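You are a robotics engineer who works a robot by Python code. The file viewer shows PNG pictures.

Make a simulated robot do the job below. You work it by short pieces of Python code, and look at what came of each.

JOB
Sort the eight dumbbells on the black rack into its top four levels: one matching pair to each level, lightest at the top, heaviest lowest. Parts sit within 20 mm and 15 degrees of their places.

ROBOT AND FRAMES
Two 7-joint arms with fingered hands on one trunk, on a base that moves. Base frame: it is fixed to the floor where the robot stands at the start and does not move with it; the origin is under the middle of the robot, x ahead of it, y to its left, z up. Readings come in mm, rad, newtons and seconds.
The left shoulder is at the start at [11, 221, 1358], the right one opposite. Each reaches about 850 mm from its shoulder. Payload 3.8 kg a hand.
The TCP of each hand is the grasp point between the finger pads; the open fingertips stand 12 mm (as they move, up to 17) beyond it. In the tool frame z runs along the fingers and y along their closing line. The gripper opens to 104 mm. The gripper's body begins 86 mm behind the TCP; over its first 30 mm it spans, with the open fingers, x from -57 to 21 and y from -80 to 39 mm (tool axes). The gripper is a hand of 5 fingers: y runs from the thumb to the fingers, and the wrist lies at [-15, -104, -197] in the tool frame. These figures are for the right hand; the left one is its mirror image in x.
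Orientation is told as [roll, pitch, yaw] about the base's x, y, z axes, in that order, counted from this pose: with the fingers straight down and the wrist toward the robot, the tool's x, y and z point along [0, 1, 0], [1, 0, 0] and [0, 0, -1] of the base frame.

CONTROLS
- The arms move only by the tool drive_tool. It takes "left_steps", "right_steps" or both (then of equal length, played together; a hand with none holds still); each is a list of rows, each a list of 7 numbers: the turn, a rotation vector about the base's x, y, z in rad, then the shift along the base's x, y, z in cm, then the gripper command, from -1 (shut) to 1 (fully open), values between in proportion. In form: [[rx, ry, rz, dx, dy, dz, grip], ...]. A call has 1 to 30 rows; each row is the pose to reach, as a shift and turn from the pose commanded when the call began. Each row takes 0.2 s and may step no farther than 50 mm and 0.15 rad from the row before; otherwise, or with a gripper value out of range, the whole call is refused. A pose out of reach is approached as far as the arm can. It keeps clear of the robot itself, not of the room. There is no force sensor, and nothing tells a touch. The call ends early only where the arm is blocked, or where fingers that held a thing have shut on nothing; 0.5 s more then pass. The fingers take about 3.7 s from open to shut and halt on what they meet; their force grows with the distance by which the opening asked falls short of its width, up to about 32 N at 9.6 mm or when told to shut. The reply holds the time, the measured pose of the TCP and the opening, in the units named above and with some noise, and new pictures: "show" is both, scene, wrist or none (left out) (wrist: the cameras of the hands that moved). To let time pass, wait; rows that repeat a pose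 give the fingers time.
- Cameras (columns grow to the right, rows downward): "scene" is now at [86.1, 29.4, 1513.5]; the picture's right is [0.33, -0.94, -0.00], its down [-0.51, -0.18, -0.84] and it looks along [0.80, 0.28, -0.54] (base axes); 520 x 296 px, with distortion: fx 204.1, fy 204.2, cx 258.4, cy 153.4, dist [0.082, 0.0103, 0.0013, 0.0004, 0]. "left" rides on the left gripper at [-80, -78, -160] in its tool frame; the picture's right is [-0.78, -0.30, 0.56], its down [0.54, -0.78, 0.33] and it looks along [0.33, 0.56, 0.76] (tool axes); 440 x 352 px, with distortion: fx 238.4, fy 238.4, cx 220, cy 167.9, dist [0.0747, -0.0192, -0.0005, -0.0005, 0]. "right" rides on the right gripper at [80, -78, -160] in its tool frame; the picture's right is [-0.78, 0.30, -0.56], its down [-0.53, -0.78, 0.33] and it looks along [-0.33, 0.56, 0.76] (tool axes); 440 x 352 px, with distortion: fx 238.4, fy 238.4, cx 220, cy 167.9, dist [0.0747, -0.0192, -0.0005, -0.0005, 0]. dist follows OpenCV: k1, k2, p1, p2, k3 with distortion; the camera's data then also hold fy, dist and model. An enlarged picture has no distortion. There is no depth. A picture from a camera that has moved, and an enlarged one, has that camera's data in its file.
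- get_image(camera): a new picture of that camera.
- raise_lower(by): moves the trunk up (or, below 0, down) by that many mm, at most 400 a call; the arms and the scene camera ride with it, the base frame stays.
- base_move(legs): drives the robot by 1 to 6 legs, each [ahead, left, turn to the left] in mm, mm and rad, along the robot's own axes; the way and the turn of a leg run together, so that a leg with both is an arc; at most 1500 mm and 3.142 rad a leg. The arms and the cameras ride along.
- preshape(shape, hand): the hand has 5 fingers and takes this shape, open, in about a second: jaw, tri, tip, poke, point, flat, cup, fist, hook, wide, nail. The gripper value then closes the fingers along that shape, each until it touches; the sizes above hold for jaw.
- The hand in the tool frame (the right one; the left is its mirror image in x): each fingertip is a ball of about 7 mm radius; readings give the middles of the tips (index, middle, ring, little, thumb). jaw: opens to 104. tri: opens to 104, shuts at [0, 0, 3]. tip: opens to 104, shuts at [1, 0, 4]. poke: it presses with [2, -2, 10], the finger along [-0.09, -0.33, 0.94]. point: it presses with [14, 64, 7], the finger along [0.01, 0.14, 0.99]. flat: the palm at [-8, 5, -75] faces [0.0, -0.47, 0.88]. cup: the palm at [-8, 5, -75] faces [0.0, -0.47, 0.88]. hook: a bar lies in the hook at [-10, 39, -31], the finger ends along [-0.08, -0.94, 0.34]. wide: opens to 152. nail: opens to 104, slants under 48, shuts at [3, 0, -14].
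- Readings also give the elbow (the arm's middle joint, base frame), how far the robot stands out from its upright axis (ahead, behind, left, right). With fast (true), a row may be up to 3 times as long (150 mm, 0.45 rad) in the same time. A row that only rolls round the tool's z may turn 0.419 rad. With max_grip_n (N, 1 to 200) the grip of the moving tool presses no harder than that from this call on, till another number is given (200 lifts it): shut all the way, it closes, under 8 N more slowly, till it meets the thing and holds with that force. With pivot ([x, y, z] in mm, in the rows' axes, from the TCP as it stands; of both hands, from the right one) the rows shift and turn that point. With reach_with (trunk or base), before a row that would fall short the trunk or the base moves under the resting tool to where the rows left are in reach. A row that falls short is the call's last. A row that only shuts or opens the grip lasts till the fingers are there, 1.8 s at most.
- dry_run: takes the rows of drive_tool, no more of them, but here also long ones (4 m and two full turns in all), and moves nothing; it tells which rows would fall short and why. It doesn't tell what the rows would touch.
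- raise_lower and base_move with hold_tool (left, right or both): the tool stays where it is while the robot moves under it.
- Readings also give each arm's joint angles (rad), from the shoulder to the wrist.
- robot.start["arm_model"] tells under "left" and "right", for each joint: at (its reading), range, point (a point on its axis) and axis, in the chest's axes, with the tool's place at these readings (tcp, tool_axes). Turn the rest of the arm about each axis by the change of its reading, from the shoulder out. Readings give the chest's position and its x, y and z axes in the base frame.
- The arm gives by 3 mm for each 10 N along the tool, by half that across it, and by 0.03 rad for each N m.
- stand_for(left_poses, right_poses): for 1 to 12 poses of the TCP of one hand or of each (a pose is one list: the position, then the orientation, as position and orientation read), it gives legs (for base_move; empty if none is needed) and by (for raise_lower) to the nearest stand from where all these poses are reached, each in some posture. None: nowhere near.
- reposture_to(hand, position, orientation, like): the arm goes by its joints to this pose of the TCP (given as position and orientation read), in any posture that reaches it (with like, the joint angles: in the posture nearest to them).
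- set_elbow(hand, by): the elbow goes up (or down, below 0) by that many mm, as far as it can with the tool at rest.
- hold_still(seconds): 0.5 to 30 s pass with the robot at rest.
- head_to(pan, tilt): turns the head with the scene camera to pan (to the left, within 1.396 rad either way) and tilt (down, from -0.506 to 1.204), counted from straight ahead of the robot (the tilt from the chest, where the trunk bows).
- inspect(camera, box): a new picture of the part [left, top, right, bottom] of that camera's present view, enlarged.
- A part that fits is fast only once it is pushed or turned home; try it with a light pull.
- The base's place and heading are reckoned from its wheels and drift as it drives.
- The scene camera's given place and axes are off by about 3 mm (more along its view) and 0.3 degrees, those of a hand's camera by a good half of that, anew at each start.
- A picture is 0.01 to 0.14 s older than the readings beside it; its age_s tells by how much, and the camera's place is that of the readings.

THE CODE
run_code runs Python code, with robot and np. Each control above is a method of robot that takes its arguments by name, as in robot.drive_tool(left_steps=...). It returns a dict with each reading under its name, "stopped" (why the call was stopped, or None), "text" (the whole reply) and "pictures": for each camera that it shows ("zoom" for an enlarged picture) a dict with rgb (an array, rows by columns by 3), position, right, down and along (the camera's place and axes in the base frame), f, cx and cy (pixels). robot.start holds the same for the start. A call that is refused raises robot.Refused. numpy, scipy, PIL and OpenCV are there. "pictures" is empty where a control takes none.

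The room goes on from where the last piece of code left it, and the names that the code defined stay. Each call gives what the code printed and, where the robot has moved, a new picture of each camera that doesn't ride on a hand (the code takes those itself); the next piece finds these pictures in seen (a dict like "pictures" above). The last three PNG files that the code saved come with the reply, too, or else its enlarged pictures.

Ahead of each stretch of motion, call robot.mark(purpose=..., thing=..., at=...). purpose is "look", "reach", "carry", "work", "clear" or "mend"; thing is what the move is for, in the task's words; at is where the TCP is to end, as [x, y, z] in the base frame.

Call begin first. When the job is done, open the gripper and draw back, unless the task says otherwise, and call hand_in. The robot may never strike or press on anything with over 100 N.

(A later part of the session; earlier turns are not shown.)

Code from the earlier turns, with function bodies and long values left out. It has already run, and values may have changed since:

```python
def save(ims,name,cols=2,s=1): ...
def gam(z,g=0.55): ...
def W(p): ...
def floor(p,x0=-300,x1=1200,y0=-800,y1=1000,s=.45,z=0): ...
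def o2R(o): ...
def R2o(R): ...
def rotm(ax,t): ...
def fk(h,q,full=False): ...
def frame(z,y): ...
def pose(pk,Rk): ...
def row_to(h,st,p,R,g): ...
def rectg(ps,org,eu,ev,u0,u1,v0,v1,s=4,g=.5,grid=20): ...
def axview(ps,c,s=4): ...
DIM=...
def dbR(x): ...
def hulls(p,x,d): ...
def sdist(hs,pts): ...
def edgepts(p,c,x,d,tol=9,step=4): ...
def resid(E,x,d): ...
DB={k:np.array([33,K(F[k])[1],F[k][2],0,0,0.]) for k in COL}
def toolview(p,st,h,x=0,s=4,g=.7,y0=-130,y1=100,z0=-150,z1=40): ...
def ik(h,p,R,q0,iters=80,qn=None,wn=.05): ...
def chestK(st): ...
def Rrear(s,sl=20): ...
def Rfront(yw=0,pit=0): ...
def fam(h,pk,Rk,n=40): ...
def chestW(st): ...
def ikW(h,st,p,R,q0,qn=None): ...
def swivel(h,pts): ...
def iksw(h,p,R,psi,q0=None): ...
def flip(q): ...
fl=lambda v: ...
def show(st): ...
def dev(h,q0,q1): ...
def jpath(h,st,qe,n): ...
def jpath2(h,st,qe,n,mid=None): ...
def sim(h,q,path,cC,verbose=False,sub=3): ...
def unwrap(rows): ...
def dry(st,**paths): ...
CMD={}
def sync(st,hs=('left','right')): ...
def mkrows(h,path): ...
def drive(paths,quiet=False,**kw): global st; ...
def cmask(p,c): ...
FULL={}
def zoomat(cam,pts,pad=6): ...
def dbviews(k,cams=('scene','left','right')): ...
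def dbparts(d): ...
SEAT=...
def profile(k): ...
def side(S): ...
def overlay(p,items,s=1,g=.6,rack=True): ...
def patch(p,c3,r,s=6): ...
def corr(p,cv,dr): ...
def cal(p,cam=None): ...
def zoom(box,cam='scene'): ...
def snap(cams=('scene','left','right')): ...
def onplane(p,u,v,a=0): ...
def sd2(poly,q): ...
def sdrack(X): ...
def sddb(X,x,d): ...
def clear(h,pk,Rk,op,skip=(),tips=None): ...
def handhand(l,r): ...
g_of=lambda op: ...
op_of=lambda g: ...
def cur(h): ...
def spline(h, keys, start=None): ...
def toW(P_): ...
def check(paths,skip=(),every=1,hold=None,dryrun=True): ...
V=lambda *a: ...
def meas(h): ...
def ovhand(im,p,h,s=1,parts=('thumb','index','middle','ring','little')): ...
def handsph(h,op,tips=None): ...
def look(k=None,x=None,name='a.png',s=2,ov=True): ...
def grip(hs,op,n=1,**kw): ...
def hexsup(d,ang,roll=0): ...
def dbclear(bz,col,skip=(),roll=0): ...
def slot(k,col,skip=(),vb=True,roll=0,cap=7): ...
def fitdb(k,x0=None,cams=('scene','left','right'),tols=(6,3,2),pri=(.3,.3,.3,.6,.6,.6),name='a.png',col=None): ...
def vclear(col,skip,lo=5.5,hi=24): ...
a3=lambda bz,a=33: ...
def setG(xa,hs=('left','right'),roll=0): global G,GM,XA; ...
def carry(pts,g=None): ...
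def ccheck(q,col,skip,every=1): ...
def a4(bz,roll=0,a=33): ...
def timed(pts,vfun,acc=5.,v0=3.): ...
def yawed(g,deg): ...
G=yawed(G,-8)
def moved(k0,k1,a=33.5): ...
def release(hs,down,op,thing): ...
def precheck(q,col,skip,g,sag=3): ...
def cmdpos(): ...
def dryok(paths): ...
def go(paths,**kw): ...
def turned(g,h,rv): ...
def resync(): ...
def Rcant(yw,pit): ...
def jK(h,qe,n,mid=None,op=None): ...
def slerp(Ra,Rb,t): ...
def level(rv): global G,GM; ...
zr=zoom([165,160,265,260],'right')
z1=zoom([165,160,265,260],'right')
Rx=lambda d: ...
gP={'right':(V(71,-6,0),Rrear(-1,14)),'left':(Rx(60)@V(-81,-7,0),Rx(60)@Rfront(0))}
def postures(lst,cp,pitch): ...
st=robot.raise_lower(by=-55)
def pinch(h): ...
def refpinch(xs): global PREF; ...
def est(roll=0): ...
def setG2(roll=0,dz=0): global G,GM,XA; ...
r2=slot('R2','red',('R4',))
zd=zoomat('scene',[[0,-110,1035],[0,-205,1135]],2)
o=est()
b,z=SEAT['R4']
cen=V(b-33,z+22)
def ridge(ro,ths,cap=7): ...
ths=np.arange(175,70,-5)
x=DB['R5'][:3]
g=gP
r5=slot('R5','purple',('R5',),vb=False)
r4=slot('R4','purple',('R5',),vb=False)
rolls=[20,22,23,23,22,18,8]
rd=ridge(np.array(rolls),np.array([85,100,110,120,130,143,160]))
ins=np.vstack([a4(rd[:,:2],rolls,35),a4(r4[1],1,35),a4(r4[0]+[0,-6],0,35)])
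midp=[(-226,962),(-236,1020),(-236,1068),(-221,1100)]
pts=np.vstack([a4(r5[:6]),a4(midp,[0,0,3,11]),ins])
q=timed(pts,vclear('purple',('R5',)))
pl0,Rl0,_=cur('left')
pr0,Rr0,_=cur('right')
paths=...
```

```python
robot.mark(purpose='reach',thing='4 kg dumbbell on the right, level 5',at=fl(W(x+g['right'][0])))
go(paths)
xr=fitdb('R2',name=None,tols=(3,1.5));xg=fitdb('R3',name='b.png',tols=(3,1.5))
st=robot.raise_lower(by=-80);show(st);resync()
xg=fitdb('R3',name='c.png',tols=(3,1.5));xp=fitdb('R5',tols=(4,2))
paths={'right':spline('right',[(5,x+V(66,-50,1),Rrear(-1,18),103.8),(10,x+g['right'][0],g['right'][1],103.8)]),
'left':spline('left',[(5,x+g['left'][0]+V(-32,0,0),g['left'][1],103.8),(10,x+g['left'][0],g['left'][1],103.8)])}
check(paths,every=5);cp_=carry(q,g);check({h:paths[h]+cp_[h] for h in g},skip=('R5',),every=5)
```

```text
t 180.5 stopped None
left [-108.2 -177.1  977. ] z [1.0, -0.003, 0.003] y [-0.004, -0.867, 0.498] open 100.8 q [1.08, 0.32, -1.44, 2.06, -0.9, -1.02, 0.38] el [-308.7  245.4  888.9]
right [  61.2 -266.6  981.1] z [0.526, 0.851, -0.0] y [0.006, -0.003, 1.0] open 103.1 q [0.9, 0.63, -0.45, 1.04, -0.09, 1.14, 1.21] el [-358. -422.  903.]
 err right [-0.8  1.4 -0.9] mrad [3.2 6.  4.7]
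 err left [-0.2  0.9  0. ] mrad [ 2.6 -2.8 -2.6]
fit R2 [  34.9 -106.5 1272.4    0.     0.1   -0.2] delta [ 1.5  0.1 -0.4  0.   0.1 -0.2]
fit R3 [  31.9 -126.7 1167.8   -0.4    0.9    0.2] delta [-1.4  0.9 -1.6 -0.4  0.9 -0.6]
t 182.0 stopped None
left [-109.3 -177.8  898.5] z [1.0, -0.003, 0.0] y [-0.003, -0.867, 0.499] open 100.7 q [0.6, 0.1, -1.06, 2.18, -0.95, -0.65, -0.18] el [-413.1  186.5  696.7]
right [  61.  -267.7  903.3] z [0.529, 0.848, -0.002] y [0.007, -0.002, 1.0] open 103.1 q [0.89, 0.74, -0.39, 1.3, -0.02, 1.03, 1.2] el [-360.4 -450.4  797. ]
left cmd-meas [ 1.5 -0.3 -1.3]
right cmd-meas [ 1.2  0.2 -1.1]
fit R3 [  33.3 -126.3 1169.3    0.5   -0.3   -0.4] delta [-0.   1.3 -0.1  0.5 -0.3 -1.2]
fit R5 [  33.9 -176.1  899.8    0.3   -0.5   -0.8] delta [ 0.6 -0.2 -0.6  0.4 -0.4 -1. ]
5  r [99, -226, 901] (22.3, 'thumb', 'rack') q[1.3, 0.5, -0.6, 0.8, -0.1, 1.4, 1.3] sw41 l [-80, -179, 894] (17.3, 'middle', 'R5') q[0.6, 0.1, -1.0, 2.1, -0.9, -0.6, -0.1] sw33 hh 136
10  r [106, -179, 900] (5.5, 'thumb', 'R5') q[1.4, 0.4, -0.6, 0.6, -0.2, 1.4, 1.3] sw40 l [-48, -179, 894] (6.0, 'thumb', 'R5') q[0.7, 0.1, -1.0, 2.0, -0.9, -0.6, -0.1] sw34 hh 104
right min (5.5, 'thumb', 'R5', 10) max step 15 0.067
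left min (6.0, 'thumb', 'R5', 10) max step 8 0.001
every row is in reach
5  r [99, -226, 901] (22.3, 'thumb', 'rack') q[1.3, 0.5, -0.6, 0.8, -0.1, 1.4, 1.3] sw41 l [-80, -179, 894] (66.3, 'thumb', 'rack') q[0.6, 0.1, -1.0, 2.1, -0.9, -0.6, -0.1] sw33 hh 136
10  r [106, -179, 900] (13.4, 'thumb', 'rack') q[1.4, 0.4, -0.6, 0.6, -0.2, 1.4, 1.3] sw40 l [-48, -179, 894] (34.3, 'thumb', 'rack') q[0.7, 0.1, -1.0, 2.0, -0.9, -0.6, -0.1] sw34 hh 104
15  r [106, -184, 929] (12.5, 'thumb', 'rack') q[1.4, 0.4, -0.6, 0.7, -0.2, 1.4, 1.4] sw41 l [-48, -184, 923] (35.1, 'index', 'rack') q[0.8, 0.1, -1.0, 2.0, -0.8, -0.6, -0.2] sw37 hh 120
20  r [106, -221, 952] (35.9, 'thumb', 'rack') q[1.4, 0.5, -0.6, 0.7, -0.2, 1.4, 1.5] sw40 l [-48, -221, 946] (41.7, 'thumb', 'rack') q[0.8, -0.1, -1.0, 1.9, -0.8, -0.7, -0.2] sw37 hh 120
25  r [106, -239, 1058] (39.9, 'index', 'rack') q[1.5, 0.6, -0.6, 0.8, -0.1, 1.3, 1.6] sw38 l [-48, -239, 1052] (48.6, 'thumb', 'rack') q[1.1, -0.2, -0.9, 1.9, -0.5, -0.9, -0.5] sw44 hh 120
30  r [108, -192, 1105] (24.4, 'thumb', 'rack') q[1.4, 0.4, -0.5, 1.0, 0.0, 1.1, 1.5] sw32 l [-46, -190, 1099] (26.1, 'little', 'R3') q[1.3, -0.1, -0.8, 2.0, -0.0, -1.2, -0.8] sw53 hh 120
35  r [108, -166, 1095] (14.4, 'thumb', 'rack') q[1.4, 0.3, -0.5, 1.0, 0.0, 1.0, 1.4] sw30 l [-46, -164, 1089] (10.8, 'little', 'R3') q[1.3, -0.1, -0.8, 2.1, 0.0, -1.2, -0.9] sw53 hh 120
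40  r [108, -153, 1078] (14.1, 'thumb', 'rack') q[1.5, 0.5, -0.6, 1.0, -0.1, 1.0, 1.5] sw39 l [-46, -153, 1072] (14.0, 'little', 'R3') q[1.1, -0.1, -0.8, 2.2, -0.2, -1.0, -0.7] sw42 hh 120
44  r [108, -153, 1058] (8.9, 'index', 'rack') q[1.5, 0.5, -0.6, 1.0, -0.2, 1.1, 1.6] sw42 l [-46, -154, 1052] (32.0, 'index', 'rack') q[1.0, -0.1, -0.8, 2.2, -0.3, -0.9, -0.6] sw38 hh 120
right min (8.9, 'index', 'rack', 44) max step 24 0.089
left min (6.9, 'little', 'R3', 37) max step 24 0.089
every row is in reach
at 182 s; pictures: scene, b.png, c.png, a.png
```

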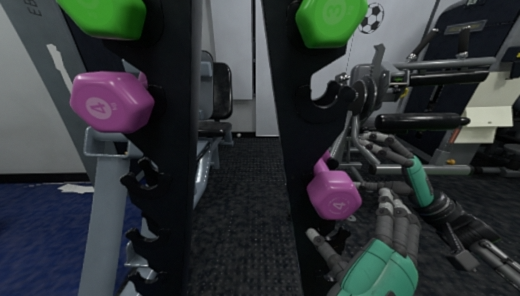

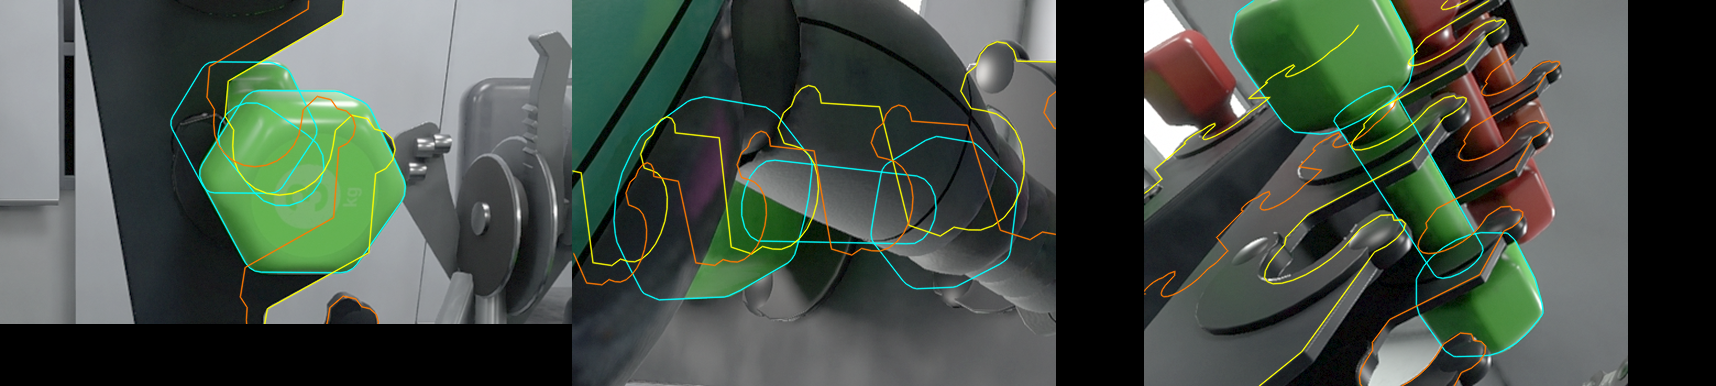

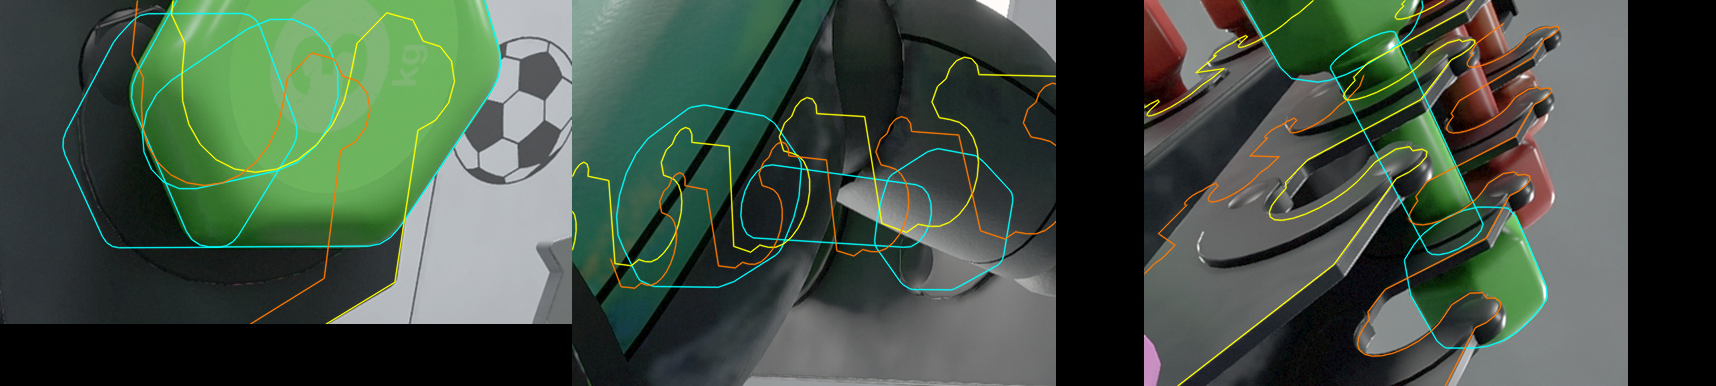

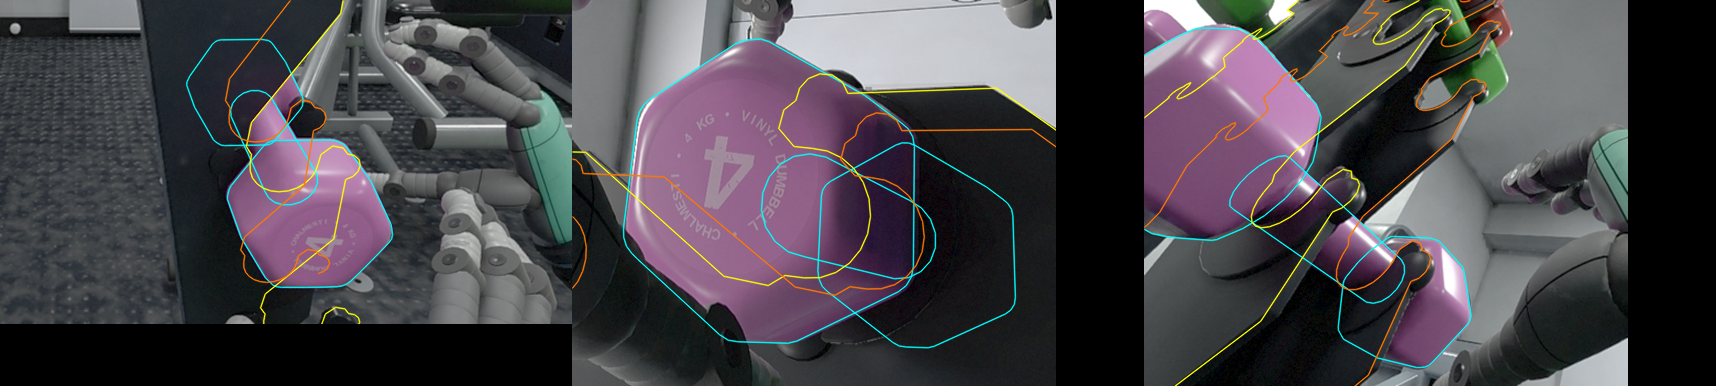

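```python
DB['R3']=V(33,-127,1169.2,0,0,0)
g['right']=(V(72,-3,0),Rrear(-1,17))
paths['right']=spline('right',[(5,x+V(64,-50,1),Rrear(-1,21),103.8),(10,x+g['right'][0],g['right'][1],103.8)])
check(paths,every=10);go(paths);grip(('left','right'),0)
assert all(56<st[h+'_opening']<78 for h in CMD)
refpinch({'left':x,'right':x});setG(x-V(-1,0,4));zr=zoom([150,130,290,270],'left')
robot.mark(purpose='carry',thing='4 kg dumbbell to the right cradle of level 4',at=fl(W(V(33,*r4[0])+G['right'][0])))
q=timed(np.vstack([XA,a4(r5[1:3],0,33)]),lambda q:7);go(carry(q));print(st['left_fingertips'],st['right_fingertips'],q[-1]);o=est()
x1=fitdb('R5',np.r_[np.mean(list(o.values()),0),0,0,0],tols=(3,1.5),pri=(1,1,1,1.5,1.5,1));z1=zoom([150,130,290,270],'left');save([gam(zr),gam(z1)],'b.png',s=1.5)
```

```text
10  r [105, -179, 900] (5.4, 'thumb', 'R5') q[1.3, 0.4, -0.6, 0.8, -0.1, 1.3, 1.3] sw41 l [-48, -179, 894] (6.0, 'thumb', 'R5') q[0.7, 0.1, -1.0, 2.0, -0.9, -0.6, -0.1] sw34 hh 99
right min (5.4, 'thumb', 'R5', 10) max step 14 0.052
left min (6.0, 'thumb', 'R5', 10) max step 8 0.001
every row is in reach
t 184.6 stopped None
left [ -47.9 -179.1  894.8] z [1.0, 0.001, -0.002] y [0.002, -0.863, 0.506] open 100.7 q [0.69, 0.07, -0.96, 2.02, -0.88, -0.56, -0.13] el [-376.   178.8  711.1]
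right [ 104.7 -178.8  898.8] z [0.295, 0.955, 0.005] y [-0.006, -0.003, 1.0] open 103.1 q [1.27, 0.44, -0.61, 0.79, -0.15, 1.32, 1.31] el [-263.8 -370.2  828.7]
 err right [-0.5  0.1 -1.6] mrad [ 3.2 -6.  -2.9]
 err left [-0.2  0.2  0.4] mrad [-6.4  1.5  0.9]
t 186.8 stopped None
left [ -47.9 -179.6  895.7] z [1.0, 0.002, -0.002] y [0.003, -0.865, 0.502] open 69.8 q [0.7, 0.08, -0.96, 2.02, -0.87, -0.56, -0.13] el [-380.6  179.2  709.4]
right [ 104.8 -179.   898.5] z [0.293, 0.956, 0.005] y [-0.007, -0.003, 1.0] open 86.5 q [1.27, 0.44, -0.61, 0.79, -0.15, 1.32, 1.31] el [-263.8 -370.2  828.7]
 err left [-0.2 -0.3  1.3] mrad [-2.4  2.4  2.4]
 err right [-0.5 -0.2 -1.9] mrad [ 2.5 -7.4 -0.9]
left [[-5.2, 43.0, 3.9], [11.1, 42.9, 4.1], [28.7, 41.1, 0.0], [42.6, 38.8, -12.2], [0.5, -44.7, 2.4]]
right [[6.0, 48.9, 6.2], [-11.2, 43.1, 3.7], [-26.7, 43.2, 0.1], [-42.2, 46.3, -14.2], [0.0, -44.2, 5.0]]
Traceback (most recent call last):
  File "code101", line 5, in <module>
    assert all(56<st[h+'_opening']<78 for h in CMD)
           ~~~^^^^^^^^^^^^^^^^^^^^^^^^^^^^^^^^^^^^^
AssertionError
at 187 s; pictures: scene
```

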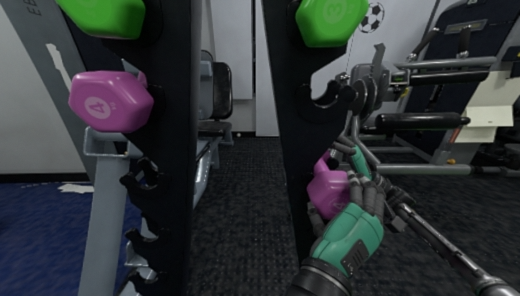

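```python
r=robot.get_image(camera='right');print({k:r[k] for k in r if 'right' in k})
snap();zz=zoom([140,110,330,300],'right');zs=zoomat('scene',[[100,-140,840],[100,-260,960]],2)
save([ovhand(overlay(zz,[(DB['R5'],DIM['purple'])],2,rack=False),zz,'right',2,()),overlay(zs,[(DB['R5'],DIM['purple'])],1.7,rack=False)],'a.png')
pk_,Rk,op=meas('right');S,N=handsph('right',op,st['right_fingertips']);d=sddb(S[:,:3]@Rk.T+pk_,DB['R5'],DIM['purple'])-S[:,3]
for n in('index','middle','ring','little','thumb'): print(n,d[N==n])
fitdb('R5',name='b.png',tols=(3,1.5))
```

```text
{}
index [32.6 23.9 15.3  7.1  7.1  1.2 -1.7 -0.3 -0.3  0.3  1.   1.7]
middle [32.8 28.1 24.  21.  21.  13.9  7.7  3.3  3.3  0.7 -1.7 -4. ]
ring [38.  31.9 26.7 21.4 21.4 14.4  8.   2.6  2.6 -0.8 -2.5 -3.2]
little [43.  37.3 32.8 28.3 28.3 23.9 19.6 15.3 15.3 12.   9.6  7.8]
thumb [36.4 33.3 30.3 27.3 27.3 23.9 20.4 17.  17.   8.8  1.7 -2.6 -2.6 -2.2 -0.8  0.5]
fit R5 [  33.4 -175.5  900.9    0.6   -0.7   -0.7] delta [ 0.2  0.3  0.5  0.6 -0.6 -0.9]
at 187 s; pictures: a.png, b.png
```

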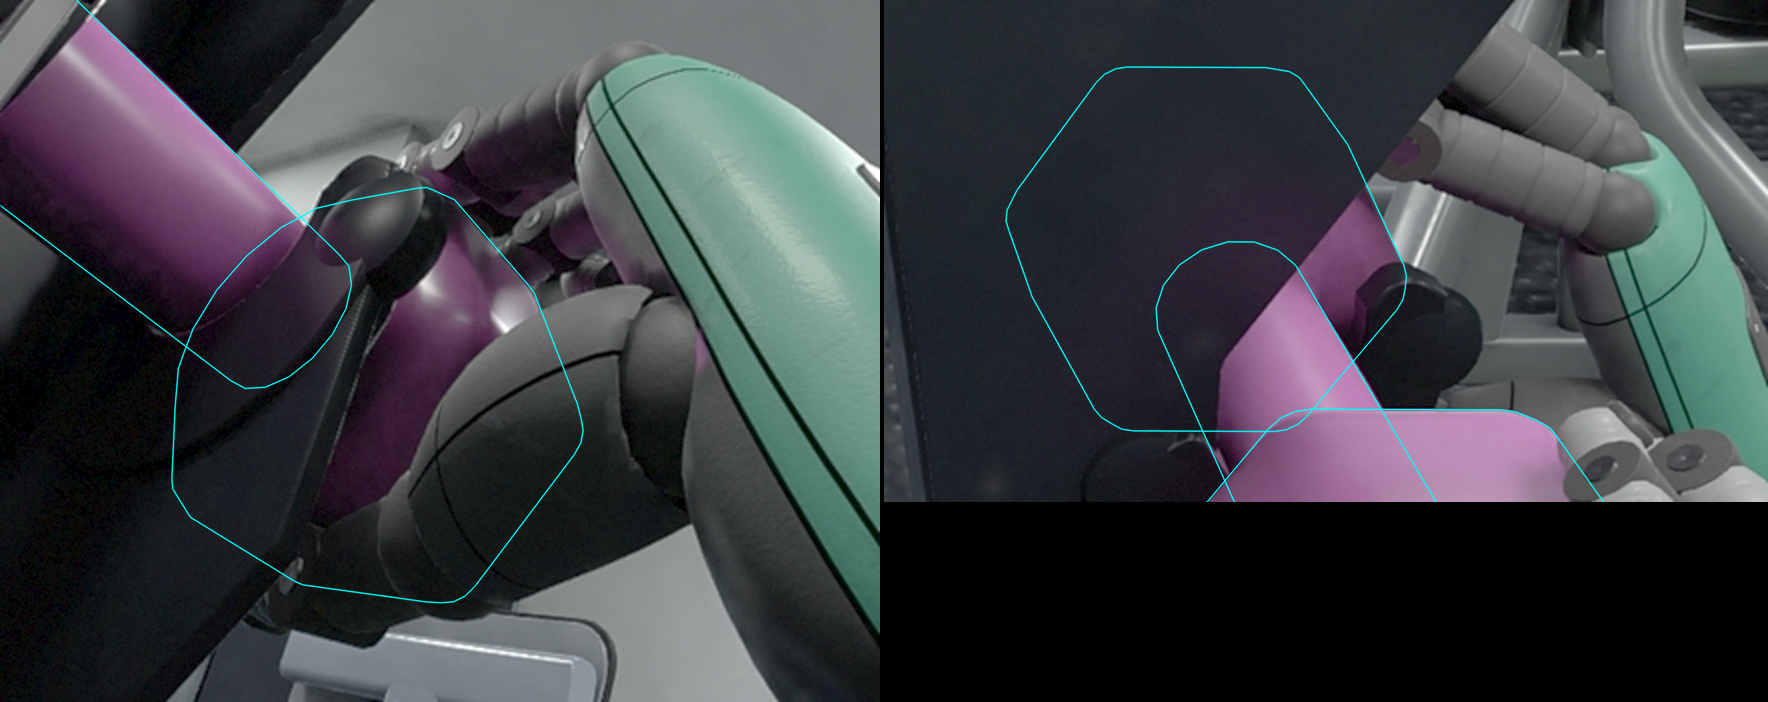

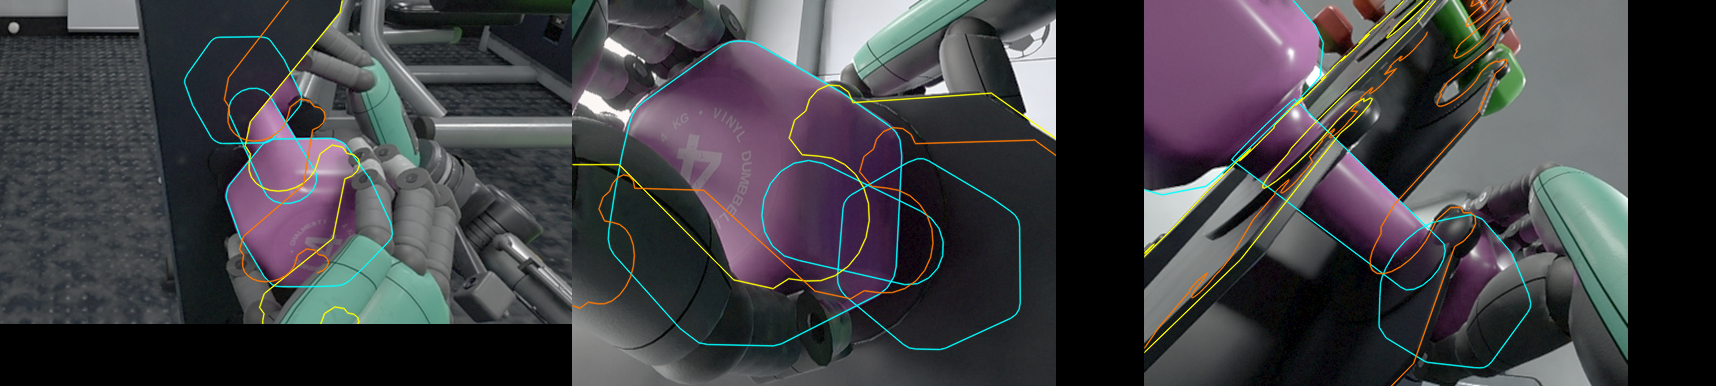

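```python
import inspect as _i
show(st)
```

```text
t 186.8 stopped None
left [ -47.9 -179.6  895.7] z [1.0, 0.002, -0.002] y [0.003, -0.865, 0.502] open 69.8 q [0.7, 0.08, -0.96, 2.02, -0.87, -0.56, -0.13] el [-380.6  179.2  709.4]
right [ 104.8 -179.   898.5] z [0.293, 0.956, 0.005] y [-0.007, -0.003, 1.0] open 86.5 q [1.27, 0.44, -0.61, 0.79, -0.15, 1.32, 1.31] el [-263.8 -370.2  828.7]
at 187 s; pictures: none, as the robot has not moved
```

```python
snap()
print(DIM['purple'], DB['R5'], SEAT['R4'], SEAT['R5'])
print(st['right_fingertips'], st['left_fingertips'])
print(cur('right'),cur('left'))
print('r5',r5,'r4',r4,'ins',ins)
zs=zoomat('scene',np.array([[-80,-240,850],[160,-120,960],[160,-260,850],[-80,-120,960]]),10)
save([gam(FULL['left']['rgb']) if False else FULL['left'],FULL['right']],'a.png',cols=2,s=2)
if zs is not None: save([zs],'b.png',cols=1,s=1.5)
```

```text
[106.6  58.7  38.2  11.6   0.8  16.7] [  33.2 -175.9  900.4   -0.    -0.1    0.2] (np.float64(-150.31124978990357), np.float64(1047.7093108482934)) (np.float64(-175.43225207412638), np.float64(882.9905377592331))
[[6.0, 48.9, 6.2], [-11.2, 43.1, 3.7], [-26.7, 43.2, 0.1], [-42.2, 46.3, -14.2], [0.0, -44.2, 5.0]] [[-5.2, 43.0, 3.9], [11.1, 42.9, 4.1], [28.7, 41.1, 0.0], [42.6, 38.8, -12.2], [0.5, -44.7, 2.4]]
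(array([ 105.2, -178.9,  900.4]), array([[-1. ,  0. ,  0.3],
       [ 0.3,  0. ,  1. ],
       [-0. ,  1. ,  0. ]]), 0.0) (array([ -47.8, -179.4,  894.4]), array([[-0. ,  0. ,  1. ],
       [ 0.5, -0.9, -0. ],
       [ 0.9,  0.5,  0. ]]), 0.0)
r5 [[-175.4  899.7]
 [-175.4  907.7]
 [-175.6  916.9]
 [-180.5  928.4]
 [-189.8  937.2]
 [-201.9  942.1]
 [-218.2  941.6]
 [-237.4  933.9]
 [-254.   917.2]] r4 [[-150.3 1064.4]
 [-150.3 1072.4]
 [-150.5 1081.7]
 [-156.7 1092. ]
 [-167.3 1097.4]
 [-177.3 1103.9]
 [-193.1 1106.3]
 [-212.3 1098.6]
 [-228.9 1081.9]] ins [[  35.  -186.5 1106.    20. ]
 [  35.  -177.1 1105.    22. ]
 [  35.  -171.5 1102.2   23. ]
 [  35.  -166.5 1098.9   23. ]
 [  35.  -162.  1095.1   22. ]
 [  35.  -156.3 1090.1   18. ]
 [  35.  -150.5 1081.6    8. ]
 [  35.  -150.3 1072.4    1. ]
 [  35.  -150.3 1058.4    0. ]]
at 187 s; pictures: a.png, b.png
```

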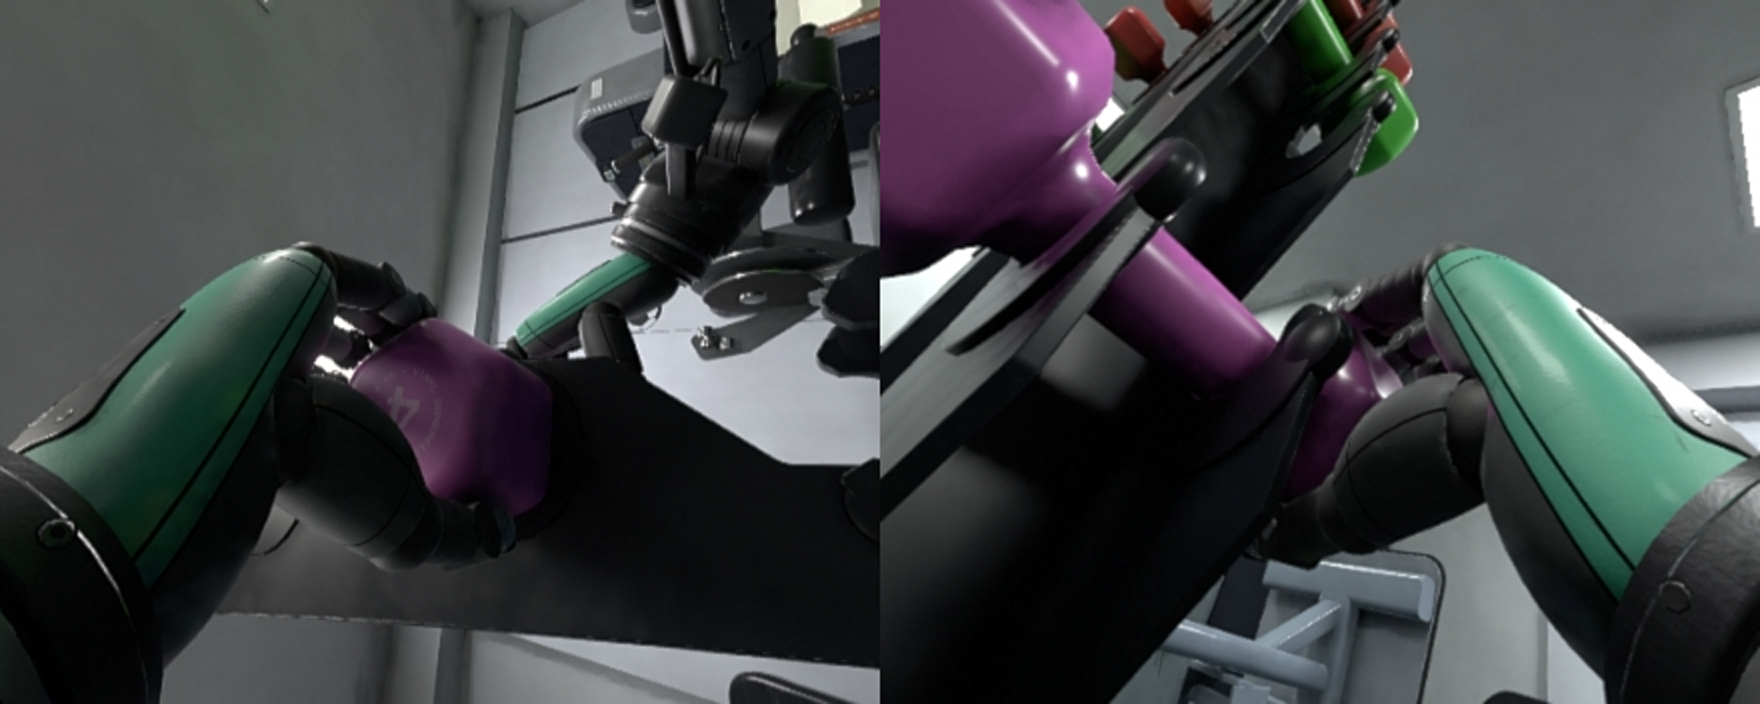

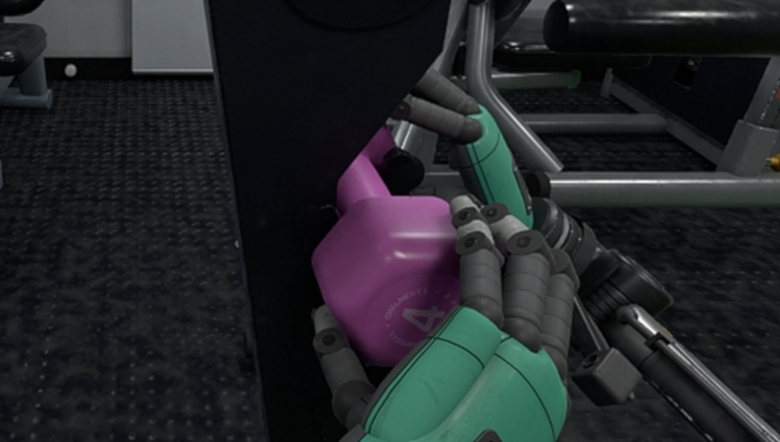

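```python
for h in('left','right'): print(h,clear(h,*meas(h),skip=('R5',),tips=st[h+'_fingertips']))
x=DB['R5'][:3].copy()
refpinch({'left':x,'right':x}); setG(x-V(-1,0,4))
print(XA,PREF)
q=timed(np.vstack([XA,a4(r5[1:3],0,33)]),lambda q:7)
print(q)
ccheck(q,'purple',('R5',))
z1=zoom([230,100,420,300],'right');save([z1],'a.png',cols=1,s=2)
```

```text
left (32.9, 'index', 'rack')
right (9.7, 'thumb', 'rack')
[  34.2 -175.9  896.4    0. ] {'left': array([-78. ,  -2.1,  -3.7]), 'right': array([74.2,  1.2, -1. ])}
[[  33.6 -175.6  900.7    0. ]
 [  33.  -175.4  906.6    0. ]
 [  33.  -175.5  912.6    0. ]
 [  33.  -175.6  916.9    0. ]]
1 [  33.6 -175.6  900.7    0. ] [ 0.9 99. ] [(33.9, 'index', 'rack'), (9.0, 'thumb', 'rack')]
2 [  33.  -175.4  906.6    0. ] [ 5.3 99. ] [(35.2, 'index', 'rack'), (8.6, 'thumb', 'rack')]
3 [  33.  -175.5  912.6    0. ] [ 5.4 99. ] [(35.4, 'thumb', 'rack'), (8.6, 'thumb', 'rack')]
4 [  33.  -175.6  916.9    0. ] [ 6. 99.] [(35.4, 'thumb', 'rack'), (8.8, 'thumb', 'rack')]
4  l [-49, -179, 915] (35.1, 'thumb', 'rack') q[0.7, 0.1, -1.0, 2.1, -0.8, -0.6, -0.2] sw36 r [104, -179, 921] (9.0, 'thumb', 'rack') q[1.3, 0.5, -0.6, 0.9, -0.1, 1.3, 1.3] sw41 hh 115
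left min (33.7, 'index', 'rack', 1) max step 6 0.0
right min (8.7, 'thumb', 'rack', 2) max step 6 0.0
every row is in reach
at 187 s; pictures: scene, a.png
```

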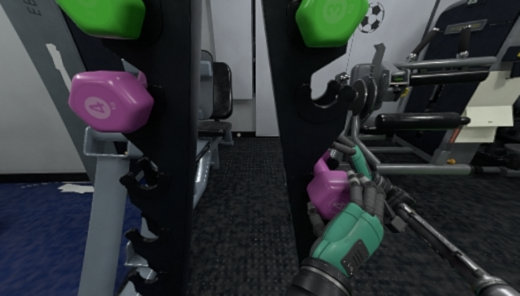

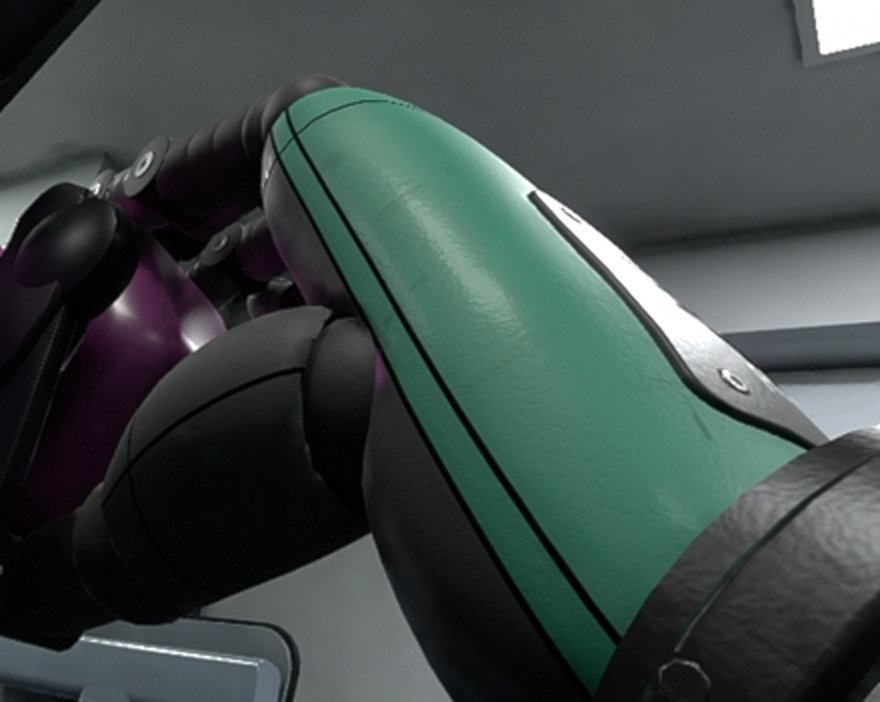

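```python
robot.mark(purpose='carry',thing='4 kg dumbbell to the right cradle of level 4',at=fl(W(V(33,*r4[0])+G['right'][0])))
go(carry(q)); o=est()
for h in('left','right'): print(h,st[h+'_fingertips'])
m=np.mean(list(o.values()),0)
xf=fitdb('R5',np.r_[m,0,0,0],tols=(3,1.5),pri=(1,1,1,1.5,1.5,1))
```

```text
t 188.1 stopped None
left [ -45.4 -179.9  913. ] z [1.0, 0.005, -0.004] y [0.007, -0.869, 0.495] open 67.2 q [0.75, 0.07, -0.97, 2.05, -0.79, -0.62, -0.2] el [-367.1  177.1  713.8]
right [ 106.3 -177.6  918.6] z [0.292, 0.956, -0.011] y [0.003, 0.01, 1.0] open 83.6 q [1.27, 0.48, -0.61, 0.88, -0.15, 1.25, 1.35] el [-266.3 -382.4  833.1]
 err left [ 3.6 -0.8 -1.9] mrad [5.6 4.2 5.4]
 err right [ 2.3  1.  -2.3] mrad [-10.5   2.5  -0.1]
est {'left': array([  36.7, -177.3,  913. ]), 'right': array([  35.1, -175.1,  914.5])}
left [[-6.9, 40.7, 4.8], [9.5, 40.4, 4.4], [28.1, 36.5, 0.8], [42.6, 38.8, -12.2], [-7.2, -45.1, 3.8]]
right [[5.9, 40.9, 6.9], [-10.1, 37.6, 4.0], [-28.3, 42.1, -0.1], [-42.2, 46.3, -14.2], [-1.5, -49.4, 3.7]]
fit R5 [  36.3 -176.7  914.3    0.2   -0.3   -1.9] delta [ 0.4 -0.5  0.6  0.2 -0.3 -1.9]
at 188 s; pictures: scene, a.png
```

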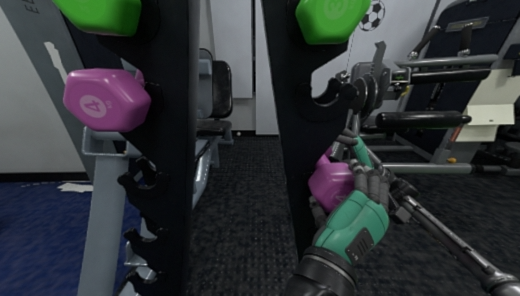

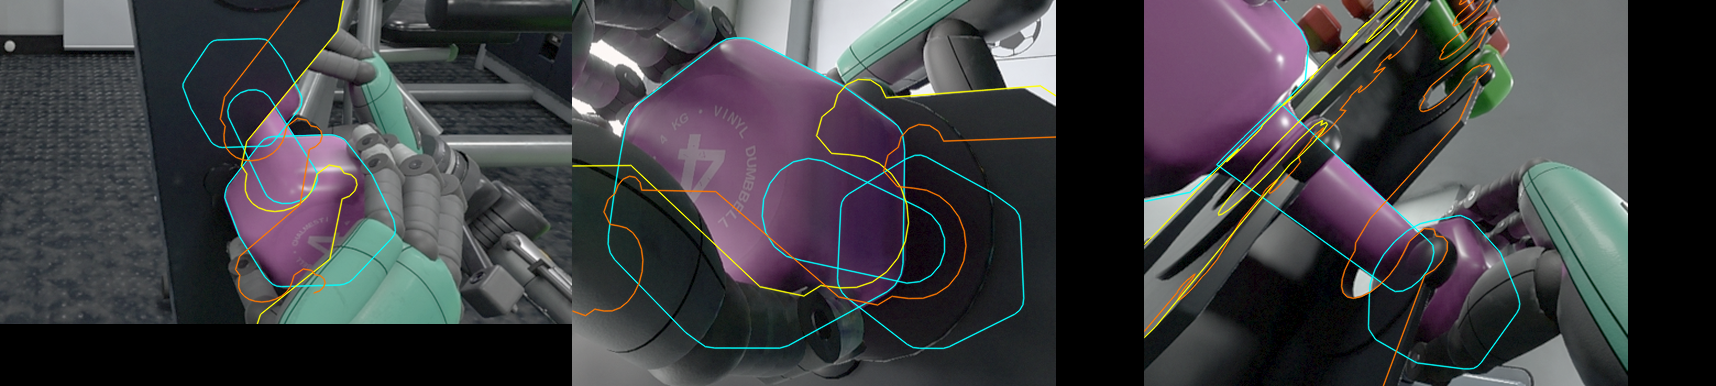

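```python
setG2(dz=0.3)
print(XA)
wp=np.vstack([XA,a4(r5[3:6]+[[0,0.5],[0,2],[0,3]],0,34),a4(midp,[0,0,3,11],34),ins[0]])
print(wp)
q=timed(wp,vclear('purple',('R5',)))
print(len(q))
ccheck(q,'purple',('R5',))
```

```text
est {'left': array([  36.7, -177.3,  913. ]), 'right': array([  35.1, -175.1,  914.5])}
[  35.9 -176.2  914.     0. ]
[[  35.9 -176.2  914.     0. ]
 [  34.  -180.5  928.9    0. ]
 [  34.  -189.8  939.2    0. ]
 [  34.  -201.9  945.1    0. ]
 [  34.  -226.   962.     0. ]
 [  34.  -236.  1020.     0. ]
 [  34.  -236.  1068.     3. ]
 [  34.  -221.  1100.    11. ]
 [  35.  -186.5 1106.    20. ]]
17
1 [  35.1 -176.9  918.9    0. ] [ 5.5 99. ] [(31.3, 'thumb', 'rack'), (10.3, 'thumb', 'rack')]
2 [  34.2 -178.8  925.1    0. ] [ 6.5 99. ] [(32.2, 'thumb', 'rack'), (8.6, 'thumb', 'rack')]
3 [  34.  -182.6  932.3    0. ] [ 8.5 99. ] [(32.4, 'thumb', 'rack'), (9.4, 'thumb', 'rack')]
4 [  34.  -189.5  938.9    0. ] [ 8.6 99. ] [(32.5, 'thumb', 'rack'), (11.7, 'thumb', 'rack')]
5 [  34.  -197.9  943.2    0. ] [ 8.9 99. ] [(34.1, 'thumb', 'rack'), (15.6, 'thumb', 'rack')]
6 [  34.  -208.2  948.5    0. ] [13.5 99. ] [(38.6, 'thumb', 'rack'), (20.2, 'thumb', 'rack')]
7 [  34.  -222.1  957.1    0. ] [24.8 99. ] [(36.1, 'thumb', 'rack'), (26.2, 'thumb', 'rack')]
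8 [  34.  -230.6  976.4    0. ] [31.5 99. ] [(42.3, 'thumb', 'rack'), (35.6, 'thumb', 'rack')]
9 [  34.  -234.8 1000.     0. ] [25.8 99. ] [(40.2, 'thumb', 'rack'), (39.7, 'index', 'rack')]
10 [  34.  -236.  1023.9    0. ] [26.6 99. ] [(35.1, 'thumb', 'rack'), (36.1, 'index', 'rack')]
11 [  34.  -236.  1047.9    1.2] [23.4 85.2] [(33.5, 'thumb', 'rack'), (42.1, 'index', 'rack')]
12 [  34.  -235.9 1070.4    3.3] [19.5 72.3] [(33.4, 'thumb', 'rack'), (47.3, 'thumb', 'rack')]
13 [  34.  -229.5 1090.2    7.2] [19.2 55.5] [(32.4, 'thumb', 'rack'), (40.6, 'thumb', 'rack')]
14 [  34.1 -215.7 1102.    12.9] [16.9 36.3] [(32.3, 'thumb', 'rack'), (29.4, 'thumb', 'rack')]
15 [  34.5 -201.7 1105.    16.6] [11.3 22.8] [(34.6, 'thumb', 'rack'), (22.6, 'thumb', 'rack')]
16 [  34.8 -191.9 1105.9   18.8] [ 8.1 14.7] [(32.6, 'thumb', 'R3'), (18.4, 'thumb', 'rack')]
17 [  35.  -186.5 1106.    20. ] [ 7.1 11.1] [(30.8, 'thumb', 'R3'), (16.8, 'thumb', 'rack')]
6  l [-51, -210, 950] (41.4, 'thumb', 'rack') q[0.8, -0.0, -1.0, 2.0, -0.7, -0.7, -0.3] sw38 r [102, -212, 955] (18.3, 'thumb', 'rack') q[1.3, 0.6, -0.6, 0.9, -0.1, 1.2, 1.4] sw41 hh 117
12  l [-51, -238, 1072] (36.4, 'thumb', 'rack') q[1.2, -0.3, -0.9, 1.9, -0.4, -1.0, -0.5] sw45 r [102, -240, 1076] (46.3, 'thumb', 'rack') q[1.4, 0.6, -0.6, 1.0, -0.1, 1.1, 1.6] sw38 hh 117
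17  l [-50, -189, 1107] (29.9, 'thumb', 'R3') q[1.4, -0.2, -0.8, 2.0, -0.0, -1.2, -0.9] sw52 r [103, -192, 1111] (14.7, 'thumb', 'rack') q[1.3, 0.4, -0.4, 1.1, 0.0, 0.9, 1.5] sw32 hh 117
left min (29.9, 'thumb', 'R3', 17) max step 24 0.098
right min (7.0, 'thumb', 'rack', 2) max step 24 0.098
every row is in reach
at 188 s; pictures: scene
```

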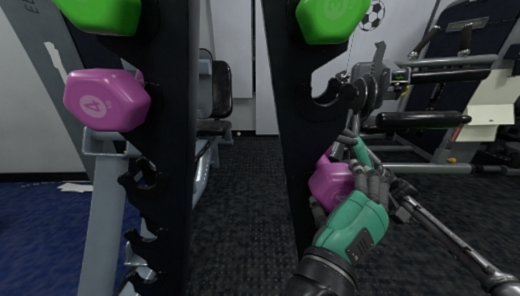

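```python
r=robot.get_image(camera='right')
print(r['text'][:1500])
print([k for k in r])
xf2=fitdb('R5',xf,tols=(3,1.5),pri=(1,1,1,1.5,1.5,1))
z1=zoom([170,110,340,290],'right');save([gam(z1['rgb'])],'b.png',cols=1,s=2)
```

```text
taken
['stopped', 'text', 'taken', 'pictures']
fit R5 [  36.7 -176.2  914.8    0.6   -0.5   -2.6] delta [ 0.4  0.4  0.5  0.3 -0.2 -0.7]
at 188 s; pictures: a.png, b.png
```

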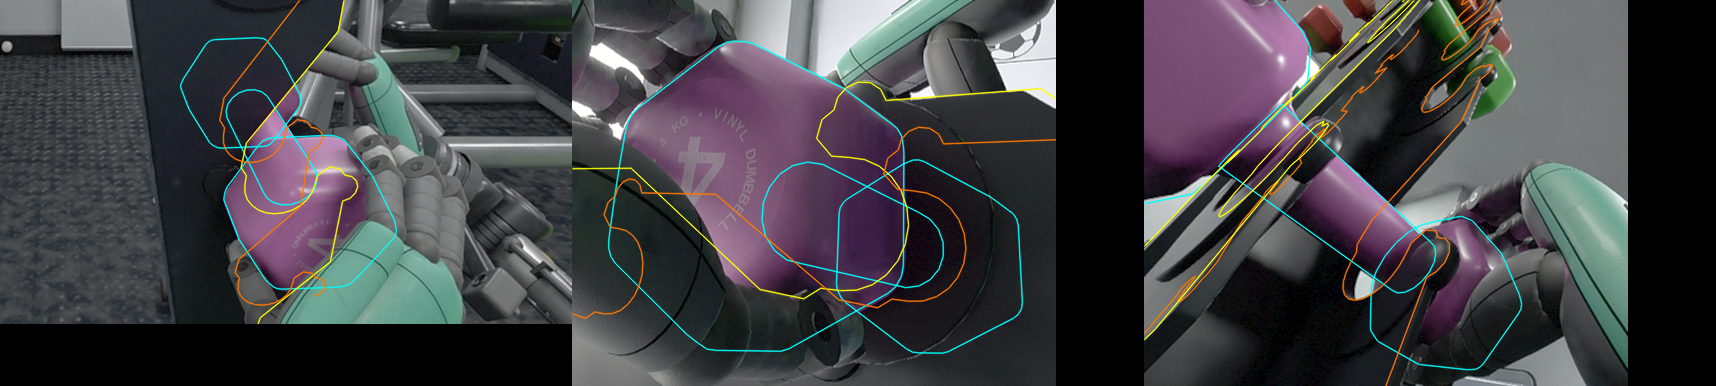

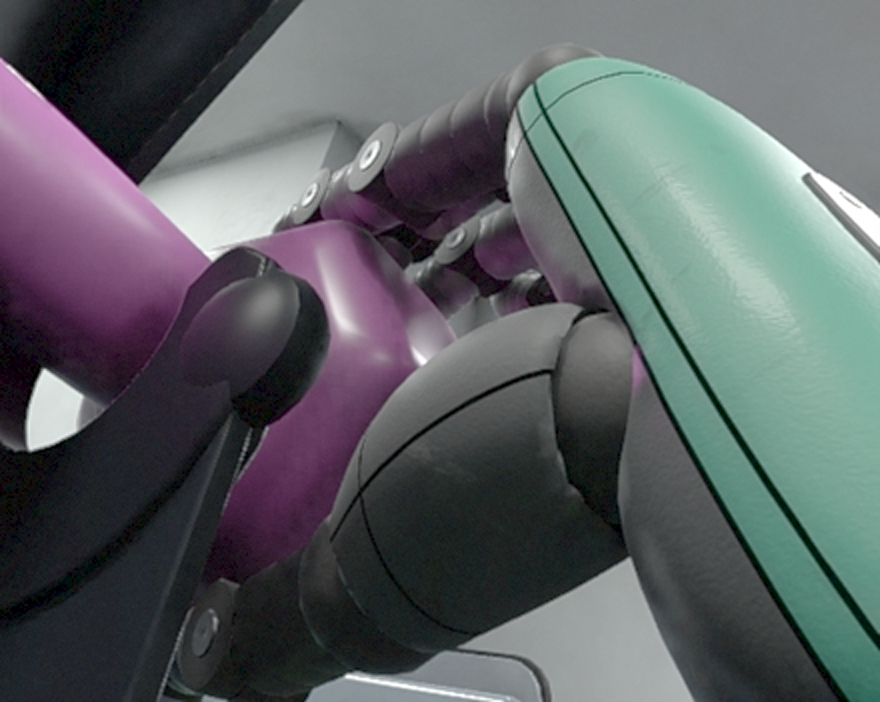

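```python
go(carry(q)); o=est(20)
for h in('left','right'): print(h,st[h+'_fingertips'])
m=np.mean(list(o.values()),0)
xf=fitdb('R5',np.r_[m,0,0,18],tols=(3,1.5),pri=(1,1,1,1.5,1.5,.7))
```

```text
t 192.9 stopped None
left [ -46.8 -190.5 1105. ] z [1.0, 0.0, -0.004] y [0.001, -0.986, 0.168] open 66.6 q [1.71, 0.11, -1.01, 2.02, 0.12, -1.22, -0.44] el [-203.6  190.5  924.7]
right [ 104.3 -192.  1109.1] z [0.29, 0.903, 0.318] y [0.009, -0.335, 0.942] open 83.6 q [1.34, 0.44, -0.44, 1.14, 0.03, 0.92, 1.47] el [-257.1 -376.9  849.2]
 err left [ 3.1 -1.7 -1.8] mrad [5.5 3.7 0.1]
 err right [ 1.3 -0.1 -1.5] mrad [-7.4  7.3  5.2]
est {'left': array([  34.8, -188.3, 1105.2]), 'right': array([  33.8, -189.1, 1106.1])}
left [[-6.9, 40.7, 4.8], [9.2, 40.2, 4.3], [28.2, 36.8, 1.1], [42.6, 38.8, -12.2], [-8.5, -44.5, 2.8]]
right [[5.2, 41.4, 6.9], [-10.7, 38.1, 3.3], [-27.0, 42.0, 0.2], [-42.2, 46.3, -14.2], [-2.7, -49.2, 2.8]]
fit R5 [  35.  -189.9 1106.5    0.1   -0.5   17.3] delta [ 0.7 -1.2  0.8  0.1 -0.5 -0.7]
at 193 s; pictures: scene, a.png
```

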